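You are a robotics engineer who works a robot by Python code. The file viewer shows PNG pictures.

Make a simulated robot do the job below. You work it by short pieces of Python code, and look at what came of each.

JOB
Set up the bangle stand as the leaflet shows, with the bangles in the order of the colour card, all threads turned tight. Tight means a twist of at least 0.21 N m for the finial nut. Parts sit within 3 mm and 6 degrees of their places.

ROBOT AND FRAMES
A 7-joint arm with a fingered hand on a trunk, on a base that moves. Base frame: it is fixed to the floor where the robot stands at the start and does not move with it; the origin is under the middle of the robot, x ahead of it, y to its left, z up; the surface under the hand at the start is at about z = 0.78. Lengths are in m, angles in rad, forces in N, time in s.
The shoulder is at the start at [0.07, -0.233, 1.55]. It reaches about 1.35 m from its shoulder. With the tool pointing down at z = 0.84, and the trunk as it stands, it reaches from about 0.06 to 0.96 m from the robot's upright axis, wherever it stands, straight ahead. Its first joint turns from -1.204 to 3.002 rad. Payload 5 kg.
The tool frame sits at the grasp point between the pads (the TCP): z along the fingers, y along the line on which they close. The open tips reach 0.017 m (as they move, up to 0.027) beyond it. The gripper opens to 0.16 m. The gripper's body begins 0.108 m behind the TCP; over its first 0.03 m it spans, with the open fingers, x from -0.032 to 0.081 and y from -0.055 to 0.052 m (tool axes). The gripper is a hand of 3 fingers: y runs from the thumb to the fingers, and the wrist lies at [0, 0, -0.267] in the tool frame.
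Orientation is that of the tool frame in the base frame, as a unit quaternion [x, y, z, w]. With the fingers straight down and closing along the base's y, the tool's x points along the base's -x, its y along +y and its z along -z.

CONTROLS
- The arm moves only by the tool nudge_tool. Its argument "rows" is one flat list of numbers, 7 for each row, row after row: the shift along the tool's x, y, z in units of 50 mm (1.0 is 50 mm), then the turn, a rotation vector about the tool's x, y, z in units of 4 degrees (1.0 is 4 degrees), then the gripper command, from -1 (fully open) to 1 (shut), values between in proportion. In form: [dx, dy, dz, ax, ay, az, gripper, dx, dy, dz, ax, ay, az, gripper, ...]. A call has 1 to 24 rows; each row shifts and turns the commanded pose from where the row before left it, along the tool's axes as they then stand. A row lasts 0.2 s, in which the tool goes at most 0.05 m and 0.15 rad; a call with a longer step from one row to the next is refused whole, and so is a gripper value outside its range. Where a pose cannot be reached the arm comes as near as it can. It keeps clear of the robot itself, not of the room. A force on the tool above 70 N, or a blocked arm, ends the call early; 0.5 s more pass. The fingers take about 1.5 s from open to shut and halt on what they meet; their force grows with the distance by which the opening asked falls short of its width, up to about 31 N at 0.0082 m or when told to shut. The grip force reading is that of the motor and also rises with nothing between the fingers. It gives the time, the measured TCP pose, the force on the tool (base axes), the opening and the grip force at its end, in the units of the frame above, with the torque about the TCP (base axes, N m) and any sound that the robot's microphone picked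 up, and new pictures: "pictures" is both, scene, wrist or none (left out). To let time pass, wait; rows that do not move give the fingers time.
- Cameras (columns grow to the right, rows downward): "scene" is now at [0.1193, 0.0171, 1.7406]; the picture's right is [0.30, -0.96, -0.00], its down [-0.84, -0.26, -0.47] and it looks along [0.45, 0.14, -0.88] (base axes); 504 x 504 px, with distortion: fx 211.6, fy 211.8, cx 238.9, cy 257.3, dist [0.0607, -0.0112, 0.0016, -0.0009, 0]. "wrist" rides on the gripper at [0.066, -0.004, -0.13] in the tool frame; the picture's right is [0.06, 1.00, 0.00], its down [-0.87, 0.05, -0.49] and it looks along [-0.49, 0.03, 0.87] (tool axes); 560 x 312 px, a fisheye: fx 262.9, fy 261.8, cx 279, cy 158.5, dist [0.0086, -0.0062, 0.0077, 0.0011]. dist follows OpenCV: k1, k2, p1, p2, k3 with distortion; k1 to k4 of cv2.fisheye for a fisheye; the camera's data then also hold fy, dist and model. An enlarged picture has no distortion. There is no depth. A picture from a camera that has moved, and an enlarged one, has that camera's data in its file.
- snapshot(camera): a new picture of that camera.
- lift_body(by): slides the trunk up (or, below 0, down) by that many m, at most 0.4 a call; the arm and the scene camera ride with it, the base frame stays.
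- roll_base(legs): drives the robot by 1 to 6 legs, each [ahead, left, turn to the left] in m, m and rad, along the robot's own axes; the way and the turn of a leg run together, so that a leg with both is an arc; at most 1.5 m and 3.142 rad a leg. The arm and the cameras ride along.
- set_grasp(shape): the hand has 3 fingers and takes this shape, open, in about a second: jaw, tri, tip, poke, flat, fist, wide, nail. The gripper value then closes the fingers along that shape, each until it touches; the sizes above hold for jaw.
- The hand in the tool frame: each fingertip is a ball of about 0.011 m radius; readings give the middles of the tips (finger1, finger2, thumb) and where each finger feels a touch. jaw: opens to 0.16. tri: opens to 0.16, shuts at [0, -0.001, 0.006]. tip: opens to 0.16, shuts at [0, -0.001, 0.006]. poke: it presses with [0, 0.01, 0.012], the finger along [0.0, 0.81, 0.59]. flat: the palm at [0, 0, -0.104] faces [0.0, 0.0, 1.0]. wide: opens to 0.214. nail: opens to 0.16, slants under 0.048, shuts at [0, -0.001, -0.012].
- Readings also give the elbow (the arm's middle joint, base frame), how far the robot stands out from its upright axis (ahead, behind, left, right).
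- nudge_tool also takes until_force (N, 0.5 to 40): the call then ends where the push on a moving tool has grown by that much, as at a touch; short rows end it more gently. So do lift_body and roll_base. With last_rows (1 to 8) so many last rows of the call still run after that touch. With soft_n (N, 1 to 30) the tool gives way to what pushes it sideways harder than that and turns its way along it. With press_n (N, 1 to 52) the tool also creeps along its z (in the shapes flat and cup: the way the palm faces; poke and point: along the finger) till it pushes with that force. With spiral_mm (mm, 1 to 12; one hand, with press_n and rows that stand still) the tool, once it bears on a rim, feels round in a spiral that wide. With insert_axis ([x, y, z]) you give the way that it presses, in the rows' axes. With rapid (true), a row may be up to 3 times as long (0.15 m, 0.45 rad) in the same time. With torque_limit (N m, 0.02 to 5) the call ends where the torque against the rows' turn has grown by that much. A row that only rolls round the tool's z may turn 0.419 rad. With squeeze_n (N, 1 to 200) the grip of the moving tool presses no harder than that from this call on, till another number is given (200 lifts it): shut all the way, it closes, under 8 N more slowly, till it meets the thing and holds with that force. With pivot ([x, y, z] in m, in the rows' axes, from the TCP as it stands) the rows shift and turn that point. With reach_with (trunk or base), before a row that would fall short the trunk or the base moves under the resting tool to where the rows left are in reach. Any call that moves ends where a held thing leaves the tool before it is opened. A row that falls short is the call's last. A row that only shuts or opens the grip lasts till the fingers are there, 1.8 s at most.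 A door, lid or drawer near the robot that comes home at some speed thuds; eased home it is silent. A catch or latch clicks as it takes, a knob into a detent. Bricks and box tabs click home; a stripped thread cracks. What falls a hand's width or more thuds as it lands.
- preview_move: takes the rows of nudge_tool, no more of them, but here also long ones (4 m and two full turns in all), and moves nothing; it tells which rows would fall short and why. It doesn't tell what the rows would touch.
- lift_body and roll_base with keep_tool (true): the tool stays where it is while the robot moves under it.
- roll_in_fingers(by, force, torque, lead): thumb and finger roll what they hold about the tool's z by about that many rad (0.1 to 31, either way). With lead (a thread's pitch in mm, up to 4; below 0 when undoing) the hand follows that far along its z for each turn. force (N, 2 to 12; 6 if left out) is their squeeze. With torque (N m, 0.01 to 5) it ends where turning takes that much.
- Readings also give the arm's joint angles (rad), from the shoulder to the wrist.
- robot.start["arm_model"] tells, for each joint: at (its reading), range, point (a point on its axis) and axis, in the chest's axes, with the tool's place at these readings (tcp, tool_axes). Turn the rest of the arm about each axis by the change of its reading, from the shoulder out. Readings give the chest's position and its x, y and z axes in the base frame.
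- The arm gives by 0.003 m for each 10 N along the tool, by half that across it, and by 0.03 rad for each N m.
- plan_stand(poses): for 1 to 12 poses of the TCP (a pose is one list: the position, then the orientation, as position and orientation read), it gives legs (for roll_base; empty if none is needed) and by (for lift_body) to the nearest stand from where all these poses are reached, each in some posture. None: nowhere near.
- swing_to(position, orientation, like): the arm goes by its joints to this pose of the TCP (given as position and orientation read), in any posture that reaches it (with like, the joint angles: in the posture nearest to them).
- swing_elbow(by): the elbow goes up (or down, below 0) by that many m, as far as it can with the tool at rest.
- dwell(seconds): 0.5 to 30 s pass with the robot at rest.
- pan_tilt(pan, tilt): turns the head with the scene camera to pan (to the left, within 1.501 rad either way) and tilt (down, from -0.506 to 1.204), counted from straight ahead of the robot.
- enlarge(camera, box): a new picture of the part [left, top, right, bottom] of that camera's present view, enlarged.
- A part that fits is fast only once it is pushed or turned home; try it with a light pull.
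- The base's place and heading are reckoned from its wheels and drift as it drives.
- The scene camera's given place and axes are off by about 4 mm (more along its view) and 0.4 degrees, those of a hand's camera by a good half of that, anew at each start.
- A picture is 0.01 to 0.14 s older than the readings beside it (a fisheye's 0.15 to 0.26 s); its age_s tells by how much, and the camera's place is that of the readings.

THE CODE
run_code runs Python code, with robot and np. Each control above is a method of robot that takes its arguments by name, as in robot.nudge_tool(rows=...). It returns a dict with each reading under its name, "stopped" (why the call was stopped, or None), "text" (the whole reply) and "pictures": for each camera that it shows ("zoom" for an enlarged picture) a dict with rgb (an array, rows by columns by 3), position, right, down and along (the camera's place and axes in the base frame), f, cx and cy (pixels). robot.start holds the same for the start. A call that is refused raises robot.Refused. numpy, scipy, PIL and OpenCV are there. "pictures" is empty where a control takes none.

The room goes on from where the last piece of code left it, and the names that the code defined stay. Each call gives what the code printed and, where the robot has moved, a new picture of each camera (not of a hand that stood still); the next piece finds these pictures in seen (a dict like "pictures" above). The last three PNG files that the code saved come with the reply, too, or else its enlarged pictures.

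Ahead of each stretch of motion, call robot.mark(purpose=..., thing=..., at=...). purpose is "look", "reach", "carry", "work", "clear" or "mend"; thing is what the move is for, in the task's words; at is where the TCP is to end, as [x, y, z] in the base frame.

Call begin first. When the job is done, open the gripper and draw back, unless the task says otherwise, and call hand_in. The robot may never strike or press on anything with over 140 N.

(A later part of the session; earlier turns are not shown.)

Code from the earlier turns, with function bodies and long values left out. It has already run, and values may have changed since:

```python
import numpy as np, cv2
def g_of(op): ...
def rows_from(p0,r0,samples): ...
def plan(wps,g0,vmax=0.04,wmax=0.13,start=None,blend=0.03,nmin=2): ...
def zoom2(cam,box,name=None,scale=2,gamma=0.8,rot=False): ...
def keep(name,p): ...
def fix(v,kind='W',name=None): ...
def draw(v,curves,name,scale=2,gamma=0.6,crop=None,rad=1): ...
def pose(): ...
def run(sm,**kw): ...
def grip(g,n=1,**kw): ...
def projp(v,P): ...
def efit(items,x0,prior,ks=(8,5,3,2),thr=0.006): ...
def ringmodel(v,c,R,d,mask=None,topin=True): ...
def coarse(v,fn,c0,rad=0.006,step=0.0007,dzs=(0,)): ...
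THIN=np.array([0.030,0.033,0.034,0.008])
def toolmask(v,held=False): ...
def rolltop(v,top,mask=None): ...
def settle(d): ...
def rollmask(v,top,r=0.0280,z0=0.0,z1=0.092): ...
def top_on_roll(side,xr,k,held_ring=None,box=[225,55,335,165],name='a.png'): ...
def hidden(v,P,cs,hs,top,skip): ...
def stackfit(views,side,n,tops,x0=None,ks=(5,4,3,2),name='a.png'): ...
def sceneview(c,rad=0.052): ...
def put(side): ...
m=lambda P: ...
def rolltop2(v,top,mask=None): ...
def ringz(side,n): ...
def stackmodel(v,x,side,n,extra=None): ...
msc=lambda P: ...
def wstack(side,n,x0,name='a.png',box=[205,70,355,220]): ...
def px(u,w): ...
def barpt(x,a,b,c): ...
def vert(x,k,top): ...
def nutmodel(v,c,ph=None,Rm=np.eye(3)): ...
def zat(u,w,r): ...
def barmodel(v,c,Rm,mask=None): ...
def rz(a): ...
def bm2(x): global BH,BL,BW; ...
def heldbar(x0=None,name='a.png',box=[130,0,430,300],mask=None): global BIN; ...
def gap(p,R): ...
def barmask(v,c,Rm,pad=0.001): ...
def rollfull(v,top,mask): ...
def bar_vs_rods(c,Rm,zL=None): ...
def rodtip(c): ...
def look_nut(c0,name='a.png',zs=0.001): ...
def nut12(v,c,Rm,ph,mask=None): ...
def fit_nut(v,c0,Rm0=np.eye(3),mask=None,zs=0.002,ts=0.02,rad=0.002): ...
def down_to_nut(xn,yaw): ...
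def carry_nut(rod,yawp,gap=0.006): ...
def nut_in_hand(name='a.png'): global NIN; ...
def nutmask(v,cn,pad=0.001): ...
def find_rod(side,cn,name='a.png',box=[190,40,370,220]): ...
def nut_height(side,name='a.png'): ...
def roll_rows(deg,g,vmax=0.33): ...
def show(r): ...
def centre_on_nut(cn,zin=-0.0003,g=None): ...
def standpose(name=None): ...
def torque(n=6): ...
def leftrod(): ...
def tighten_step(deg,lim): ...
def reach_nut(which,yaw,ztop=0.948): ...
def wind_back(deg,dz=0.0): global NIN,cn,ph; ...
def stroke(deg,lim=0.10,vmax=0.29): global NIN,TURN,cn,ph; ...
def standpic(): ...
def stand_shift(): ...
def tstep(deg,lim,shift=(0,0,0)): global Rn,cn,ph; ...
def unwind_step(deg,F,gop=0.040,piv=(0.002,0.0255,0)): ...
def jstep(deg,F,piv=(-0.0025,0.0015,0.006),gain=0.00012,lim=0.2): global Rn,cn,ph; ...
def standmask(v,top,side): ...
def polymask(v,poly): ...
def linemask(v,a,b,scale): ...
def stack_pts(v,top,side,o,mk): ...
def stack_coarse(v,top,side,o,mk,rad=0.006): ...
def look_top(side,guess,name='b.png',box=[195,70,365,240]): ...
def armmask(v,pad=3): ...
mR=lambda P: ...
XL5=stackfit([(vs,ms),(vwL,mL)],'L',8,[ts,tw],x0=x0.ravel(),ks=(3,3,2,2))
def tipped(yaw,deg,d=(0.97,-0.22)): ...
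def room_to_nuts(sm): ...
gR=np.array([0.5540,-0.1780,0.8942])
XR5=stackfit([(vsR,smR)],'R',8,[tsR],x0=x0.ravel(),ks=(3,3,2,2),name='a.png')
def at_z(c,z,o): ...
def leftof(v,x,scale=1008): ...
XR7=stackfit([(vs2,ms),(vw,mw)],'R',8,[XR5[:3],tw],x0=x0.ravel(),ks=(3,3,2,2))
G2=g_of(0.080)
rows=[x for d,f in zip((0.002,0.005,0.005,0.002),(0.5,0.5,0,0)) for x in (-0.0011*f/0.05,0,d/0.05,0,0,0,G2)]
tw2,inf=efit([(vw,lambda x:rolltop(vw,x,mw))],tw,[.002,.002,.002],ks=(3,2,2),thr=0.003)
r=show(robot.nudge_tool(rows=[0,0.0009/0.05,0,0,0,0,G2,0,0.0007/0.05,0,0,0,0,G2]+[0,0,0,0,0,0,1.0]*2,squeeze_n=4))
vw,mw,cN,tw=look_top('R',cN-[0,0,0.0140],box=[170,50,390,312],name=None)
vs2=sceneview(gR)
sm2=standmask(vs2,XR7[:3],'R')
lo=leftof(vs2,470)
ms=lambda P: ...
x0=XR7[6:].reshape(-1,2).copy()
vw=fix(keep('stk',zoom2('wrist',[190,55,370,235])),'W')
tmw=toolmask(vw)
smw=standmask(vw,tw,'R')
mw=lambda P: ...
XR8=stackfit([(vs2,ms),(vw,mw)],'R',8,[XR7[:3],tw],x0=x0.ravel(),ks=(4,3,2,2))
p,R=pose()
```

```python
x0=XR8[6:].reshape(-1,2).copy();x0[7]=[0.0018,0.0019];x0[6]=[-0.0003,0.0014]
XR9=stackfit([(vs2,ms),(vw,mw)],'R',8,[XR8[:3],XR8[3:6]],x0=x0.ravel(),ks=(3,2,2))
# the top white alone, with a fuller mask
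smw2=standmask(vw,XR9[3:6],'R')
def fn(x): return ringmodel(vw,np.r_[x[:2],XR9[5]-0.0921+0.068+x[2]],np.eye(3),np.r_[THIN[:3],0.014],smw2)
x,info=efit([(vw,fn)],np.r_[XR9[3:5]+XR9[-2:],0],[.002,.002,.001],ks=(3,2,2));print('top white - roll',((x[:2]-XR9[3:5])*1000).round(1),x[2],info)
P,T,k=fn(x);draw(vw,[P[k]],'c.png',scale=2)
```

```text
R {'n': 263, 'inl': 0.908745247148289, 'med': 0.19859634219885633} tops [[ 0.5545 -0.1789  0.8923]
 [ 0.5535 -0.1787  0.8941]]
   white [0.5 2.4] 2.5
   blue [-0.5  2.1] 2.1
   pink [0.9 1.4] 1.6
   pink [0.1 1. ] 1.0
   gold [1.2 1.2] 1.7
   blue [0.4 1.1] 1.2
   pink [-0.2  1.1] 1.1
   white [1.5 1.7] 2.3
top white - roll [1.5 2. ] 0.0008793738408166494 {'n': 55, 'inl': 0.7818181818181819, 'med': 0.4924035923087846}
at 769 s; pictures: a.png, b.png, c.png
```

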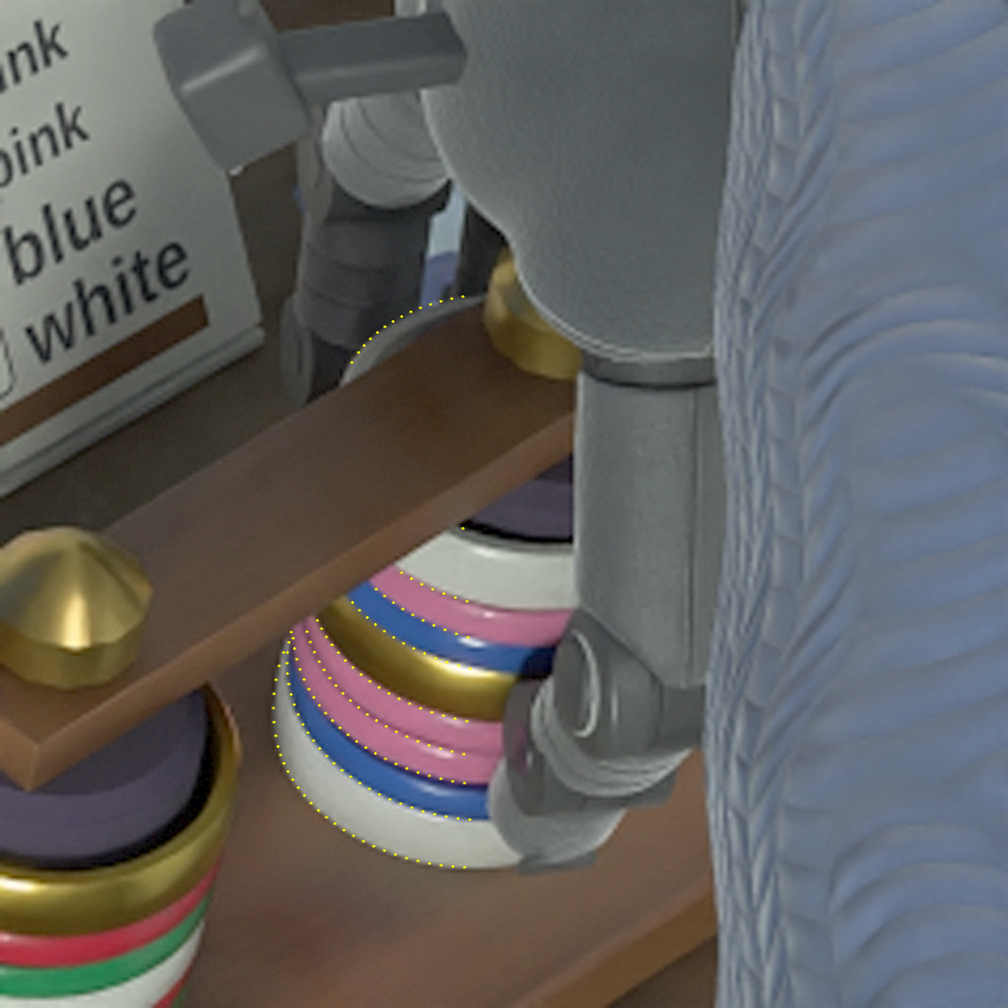

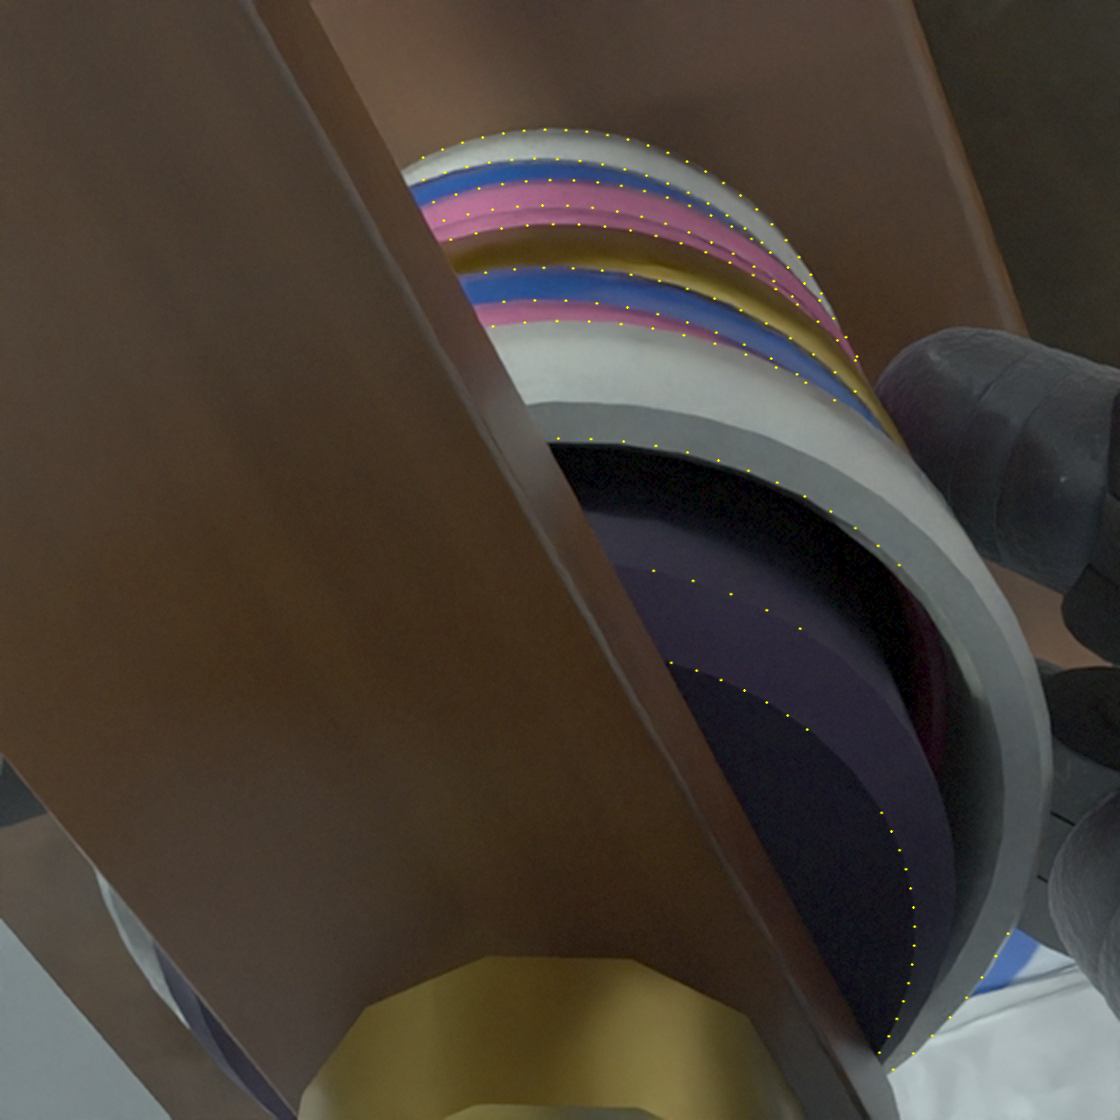

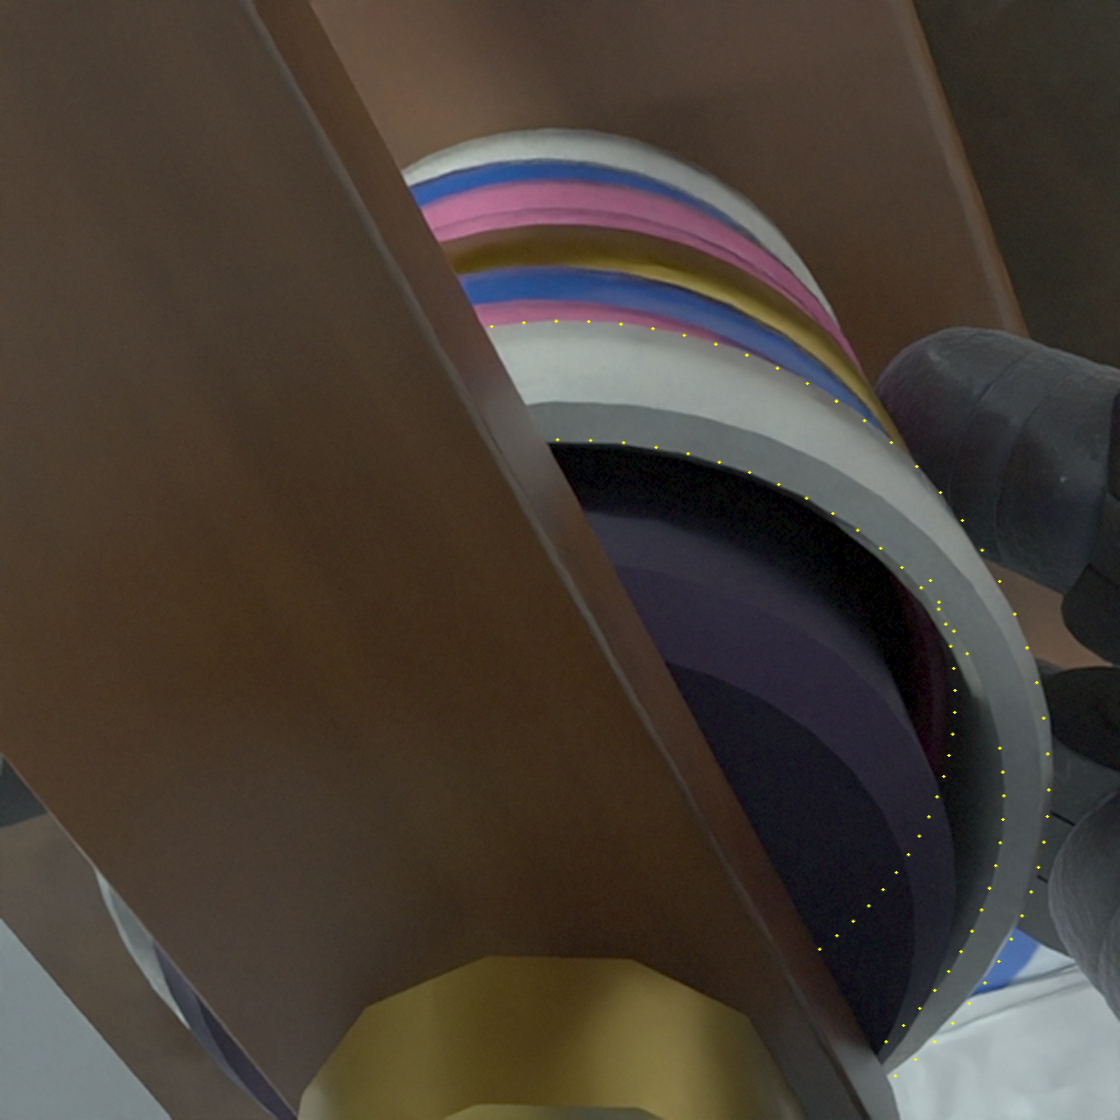

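```python
r=show(robot.nudge_tool(rows=[-0.0007/0.05,-0.00015/0.05,0,0,0,0,1.0]*2+[0,0,0,0,0,0,1.0]))
vw,mw,cN,tw=look_top('R',cN-[0,0,0.0140],box=[170,50,390,312],name=None)
vs2=sceneview(gR);sm2=standmask(vs2,XR9[:3],'R');lo=leftof(vs2,470);ms=lambda P:sm2(P)&lo(P)
x0=XR9[6:].reshape(-1,2).copy();x0[2:]+=[-0.0005,-0.0011]
vw=fix(keep('stk',zoom2('wrist',[190,55,370,235])),'W');smw=standmask(vw,tw,'R');mw=smw
XR10=stackfit([(vs2,ms),(vw,mw)],'R',8,[XR9[:3],tw],x0=x0.ravel(),ks=(5,4,3,2,2))
```

```text
t 770.0 stop None pos [ 0.5535 -0.1808  0.8359] yaw -105.8 tilt [0.2 0.3] F [0.4, 0.8, -0.8] T [0.03, 0.02, -0.01] op 0.0604 gf 3.9 touch [[0.0127, 0.033, 0.0057], [-0.0132, 0.0319, 0.0047], [0.0013, -0.0327, 0.0049]] q [0.503, 0.239, 0.494, 1.129, -0.38, -1.681, 0.098] ["joints allow a turn about the tool's z of: [5.061, -4.189]"]
nut in tool [  1.1  -0.1 -70.9] {'n': 41, 'inl': 1.0, 'med': 0.16552820829595438} roll top in tool [  2.1  -0.5 -57.1] world [ 0.5534 -0.1801  0.9068] [ 0.5534 -0.1789  0.893 ]
R {'n': 286, 'inl': 0.9265734265734266, 'med': 0.16149439409108546} tops [[ 0.551  -0.1763  0.897 ]
 [ 0.5535 -0.1795  0.8922]]
   white [0.7 2.6] 2.7
   blue [-0.5  2.3] 2.3
   pink [0.9 0.6] 1.1
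   pink [0.  0.4] 0.4
   gold [1.3 0.5] 1.4
   blue [0.4 0.4] 0.6
   pink [-0.3  0.4] 0.5
   white [1.  0.3] 1.1
at 770 s; pictures: scene, wrist, a.png, b.png
```

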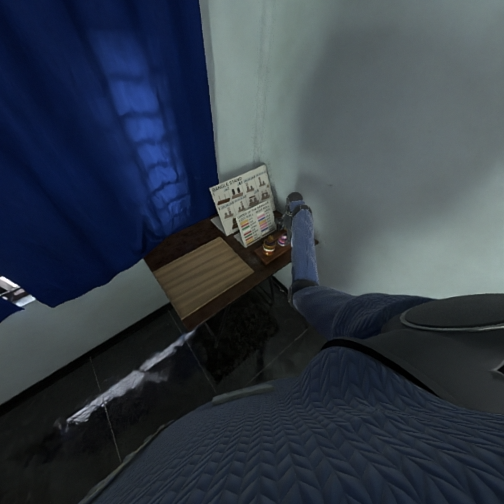

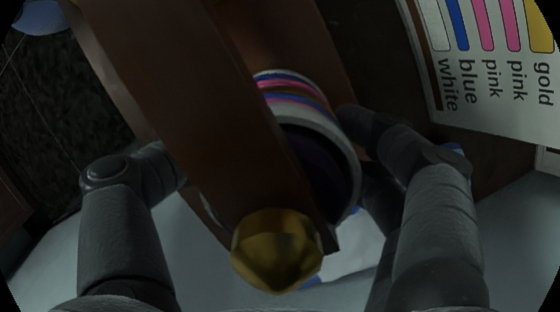

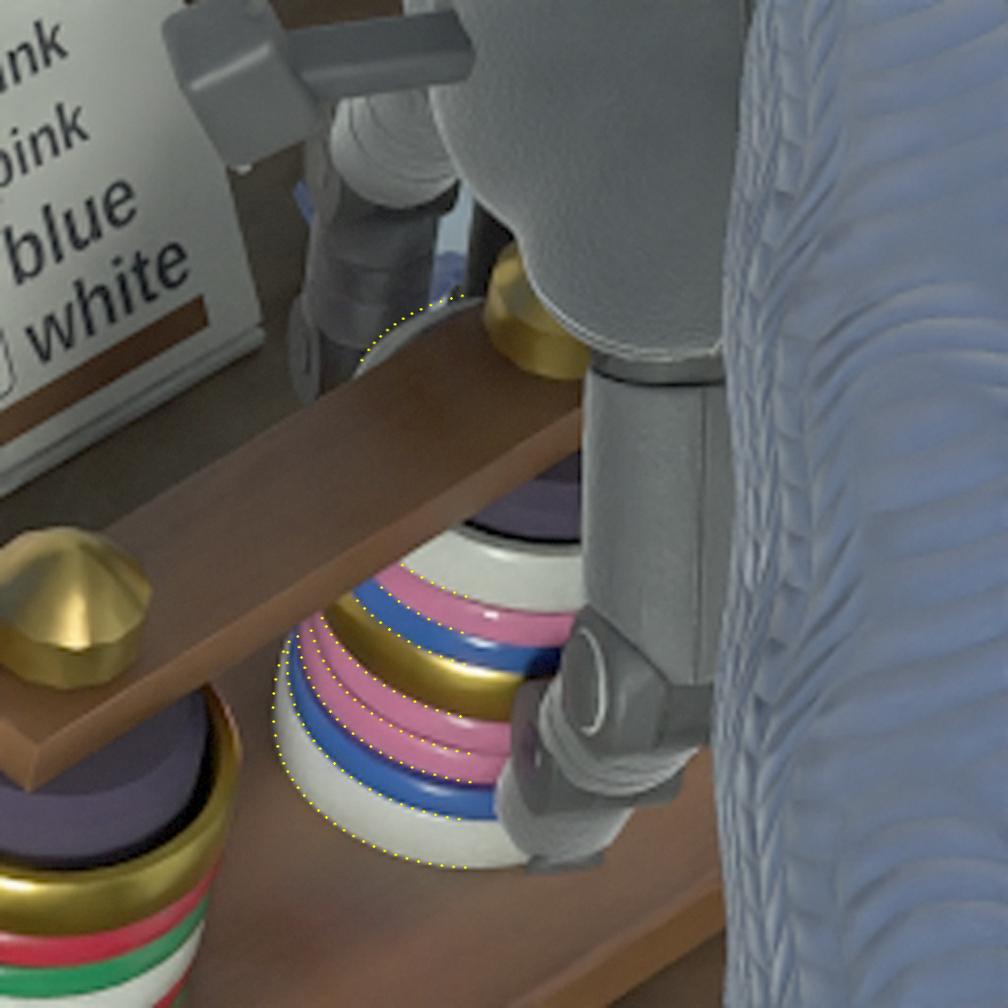

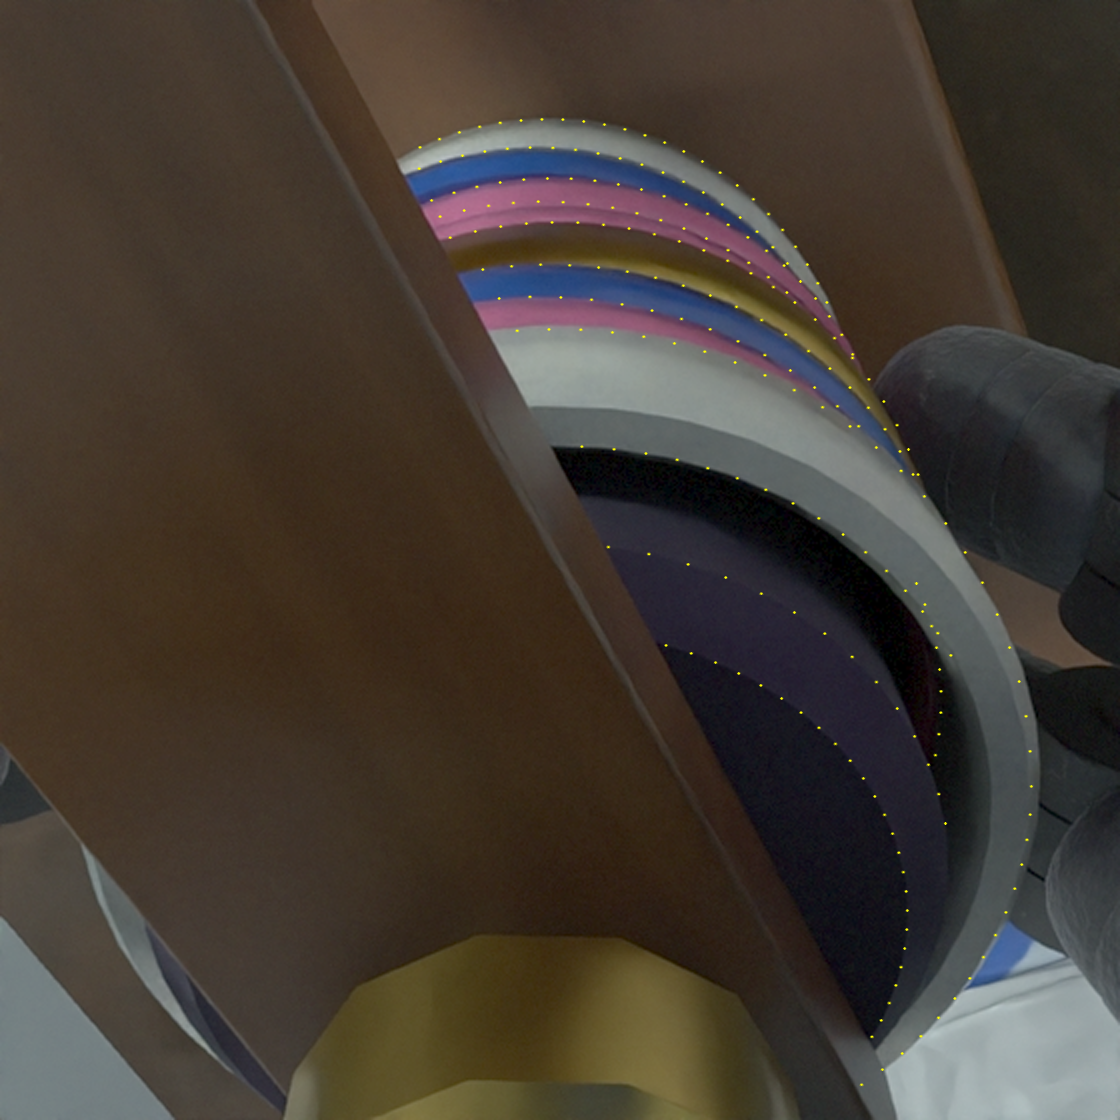

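```python
p,R=pose();end=np.array([0.49,-0.17,1.04])
robot.mark(purpose='clear',thing='bangle stand',at=[float(x) for x in end])
r=grip(g_of(0.090),squeeze_n=16)
p,R=pose();G3=g_of(0.090)
sm=plan([(np.r_[p[:2],0.93],R,G3),(np.r_[p[:2]+[-0.004,0.001],0.965],tipped(-106,4),g_of(0.10)),(end,tipped(-106,26),-1.0)],G3,vmax=0.026,wmax=0.11,blend=0.012)
pv=robot.preview_move(rows=rows_from(p,R,sm))['text'];print(len(sm),pv,round(room_to_nuts(sm),4))
if 'every row' in pv:
    r=run(sm,squeeze_n=200)
    zoom2('scene',[248,212,306,270],'b.png')
```

```text
t 771.2 stop None pos [ 0.5535 -0.1805  0.836 ] F [-0.6, -0.6, -0.6] T [0.0, 0.03, 0.03] op 0.0895 gf 0.0 tips [[0.0152, 0.0553, 0.0069], [-0.0149, 0.055, 0.0064], [0.0008, -0.0567, 0.0047]] touch None []
11 every row is in reach
fingertips at the last pose, as now bent (base frame): [[0.544, -0.17, 1.06], [0.536, -0.199, 1.059], [0.443, -0.156, 1.013]] 0.0299
t 774.5 stop None pos [ 0.4903 -0.1693  1.0412] rd [0.4 1.1 1.2] err [0.3 0.7 1.2] rot [ 0.12  0.09 -0.17] F [-0.3, 0.4, -0.1] T [-0.05, -0.02, 0.0] op 0.1601 gf 0.1 touch None []
at 775 s; pictures: scene, wrist, b.png
```

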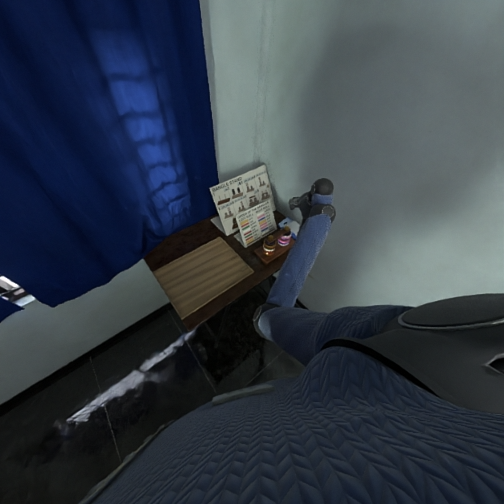

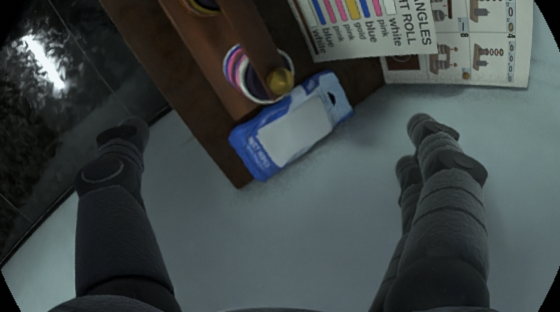

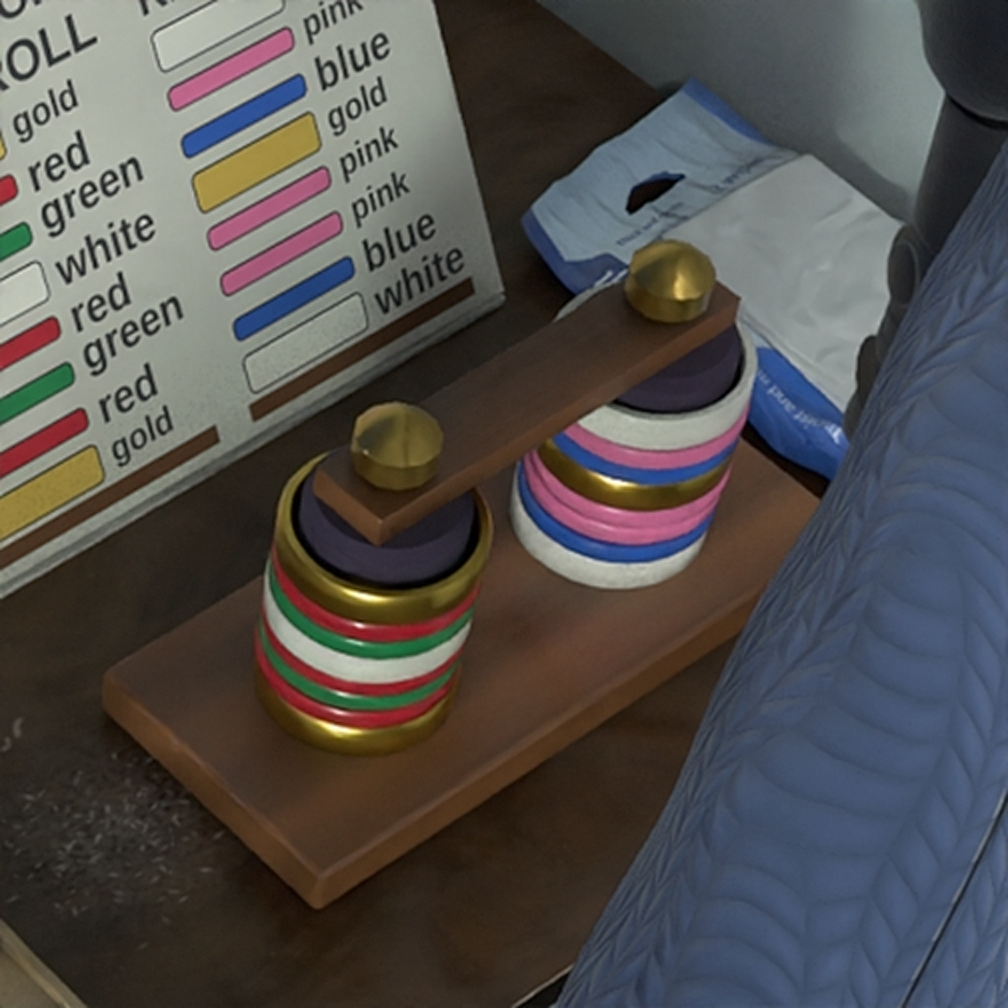

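```python
vsF=sceneview(gR);smF=standmask(vsF,XR5[:3],'R');x0=XR10[6:].reshape(-1,2).copy();x0[0]=[0.001,0.0018];x0[1]=[0,0.0017]
tsF=stack_coarse(vsF,gR,'R',x0,standmask(vsF,gR,'R'),rad=0.004);smF=standmask(vsF,tsF,'R')
vwF=fix(keep('stk',zoom2('wrist',[210,30,310,115])),'W')
c4,_,p4,info=fit_nut(vwF,np.array([0.5535,-0.179,0.907]),rad=0.005,ts=0.02);print(c4,np.degrees(p4),info)
g=c4-[0,0,0.014];mF=standmask(vwF,g,'R');twF=coarse(vwF,lambda c:rolltop(vwF,c,mF),g,rad=0.0016,step=0.0004)
XF=stackfit([(vsF,smF),(vwF,mF)],'R',8,[tsF,twF],x0=x0.ravel(),ks=(3,3,2,2))
gL=np.array([0.5240,-0.0606,0.8942]);vsL=sceneview(gL);xl=XL5[6:].reshape(-1,2)
tl=stack_coarse(vsL,gL,'L',xl,standmask(vsL,gL,'L'),rad=0.004)
XLF=stackfit([(vsL,standmask(vsL,tl,'L'))],'L',8,[tl],x0=xl.ravel(),ks=(3,2,2),name='c.png')
```

```text
[ 0.5565 -0.1806  0.9034] 1.124003583484618 {'n': 58, 'inl': 0.9310344827586207, 'med': 0.10516163912579445}
R {'n': 563, 'inl': 0.9218472468916519, 'med': 0.27786939418127743} tops [[ 0.5511 -0.1766  0.8959]
 [ 0.5536 -0.179   0.8943]]
   white [1.3 2.1] 2.5
   blue [-0.3  2.1] 2.1
   pink [0.9 0.5] 1.1
   pink [0.6 0.4] 0.7
   gold [0.8 0.1] 0.8
   blue [-0.   0.2] 0.2
   pink [-0.6  0.1] 0.6
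   white [0.6 0. ] 0.6
L {'n': 358, 'inl': 0.952513966480447, 'med': 0.24678334177538092} tops [[ 0.5197 -0.0586  0.8983]]
   gold [0.7 0.7] 0.9
   red [1.6 0.6] 1.7
   green [2.  0.7] 2.1
   red [1.9 0.2] 2.0
   white [0.8 0.6] 1.0
   green [-0.8  1.2] 1.5
   red [-0.8  0.9] 1.2
   gold [-1.3  0.7] 1.5
at 775 s; pictures: a.png, b.png, c.png
```

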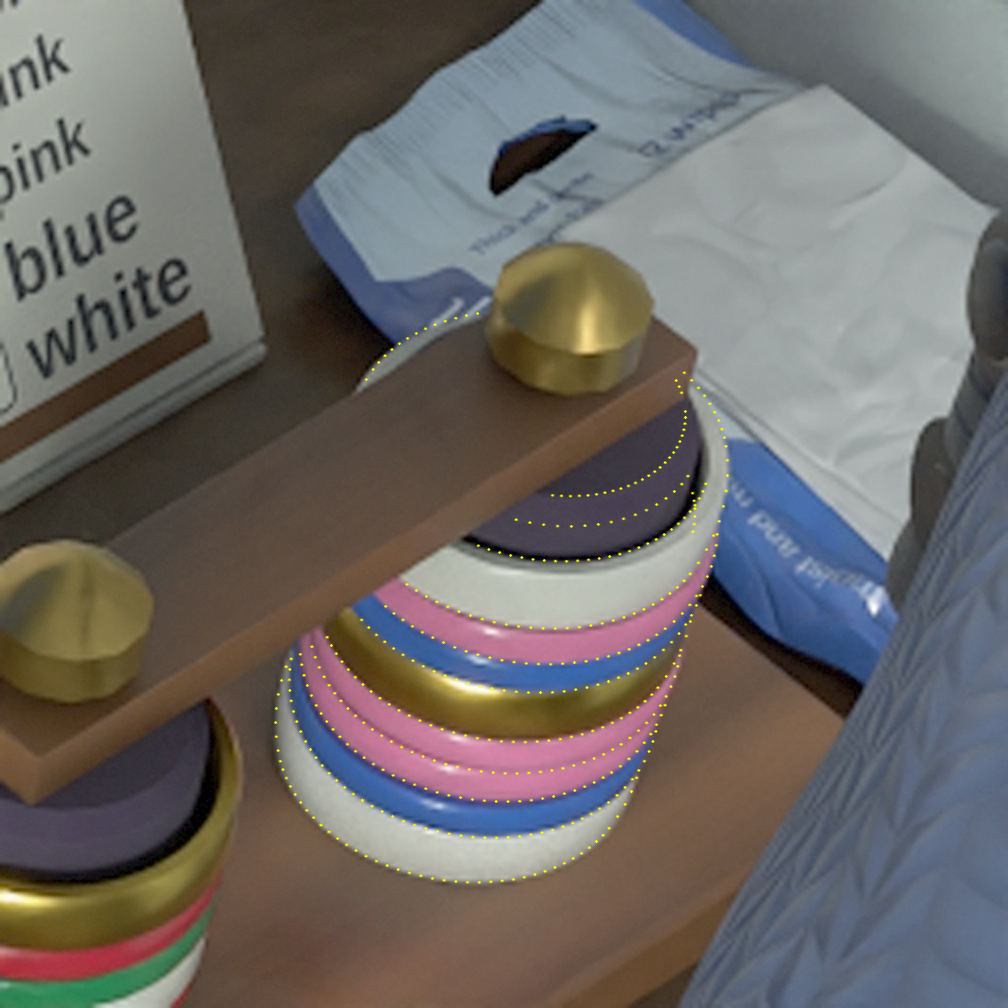

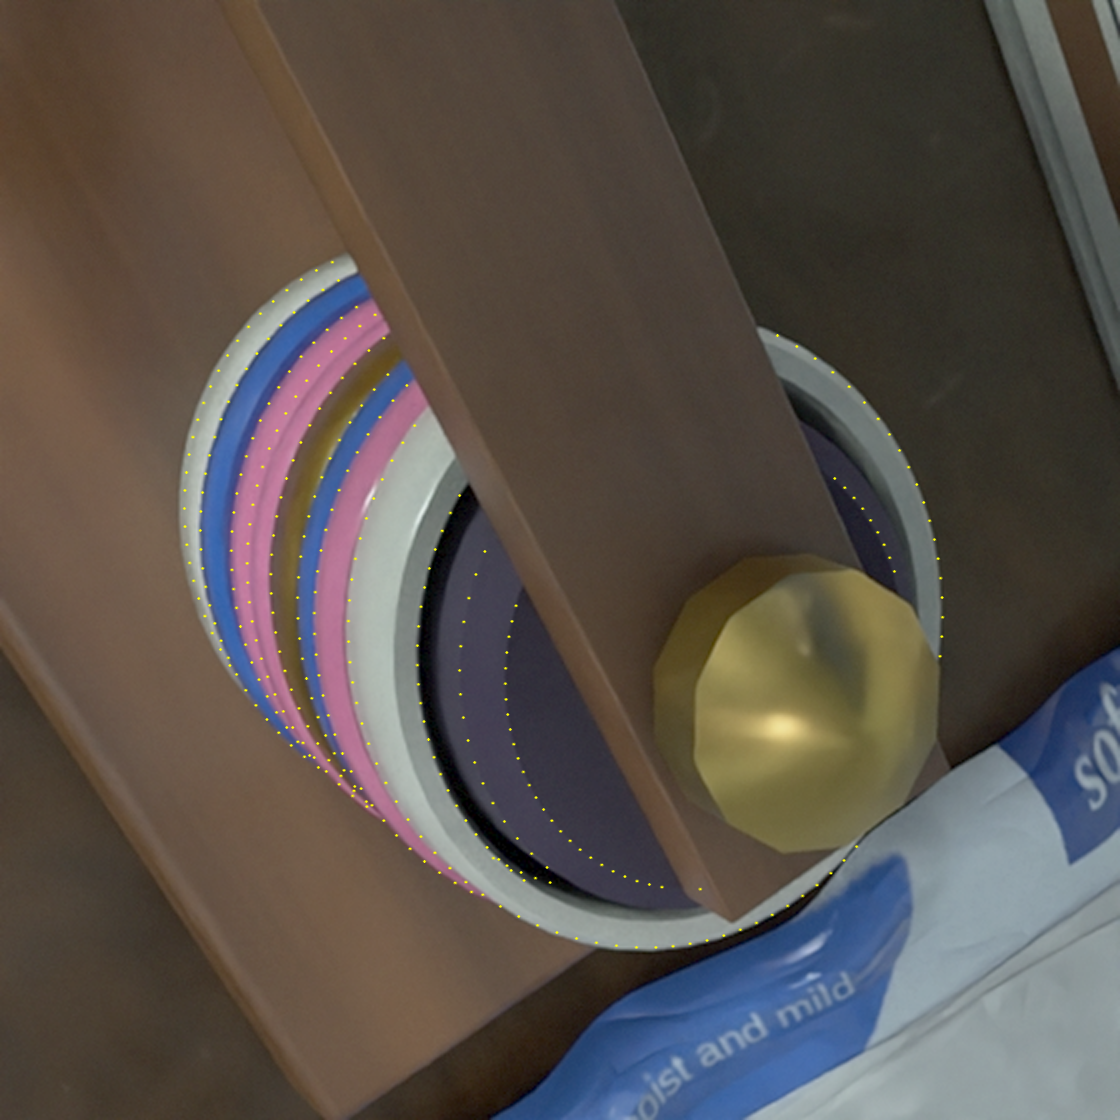

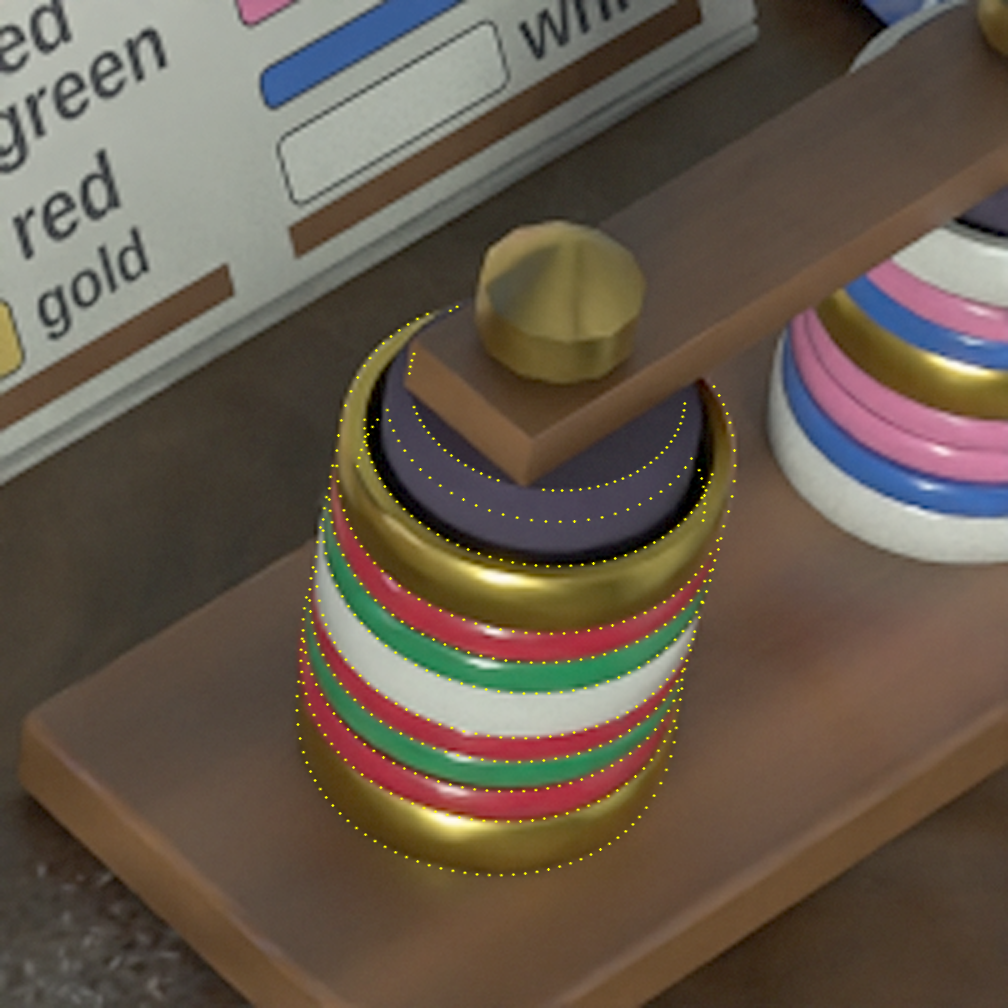

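Request:
hand_in()

```text
Handed in.
```

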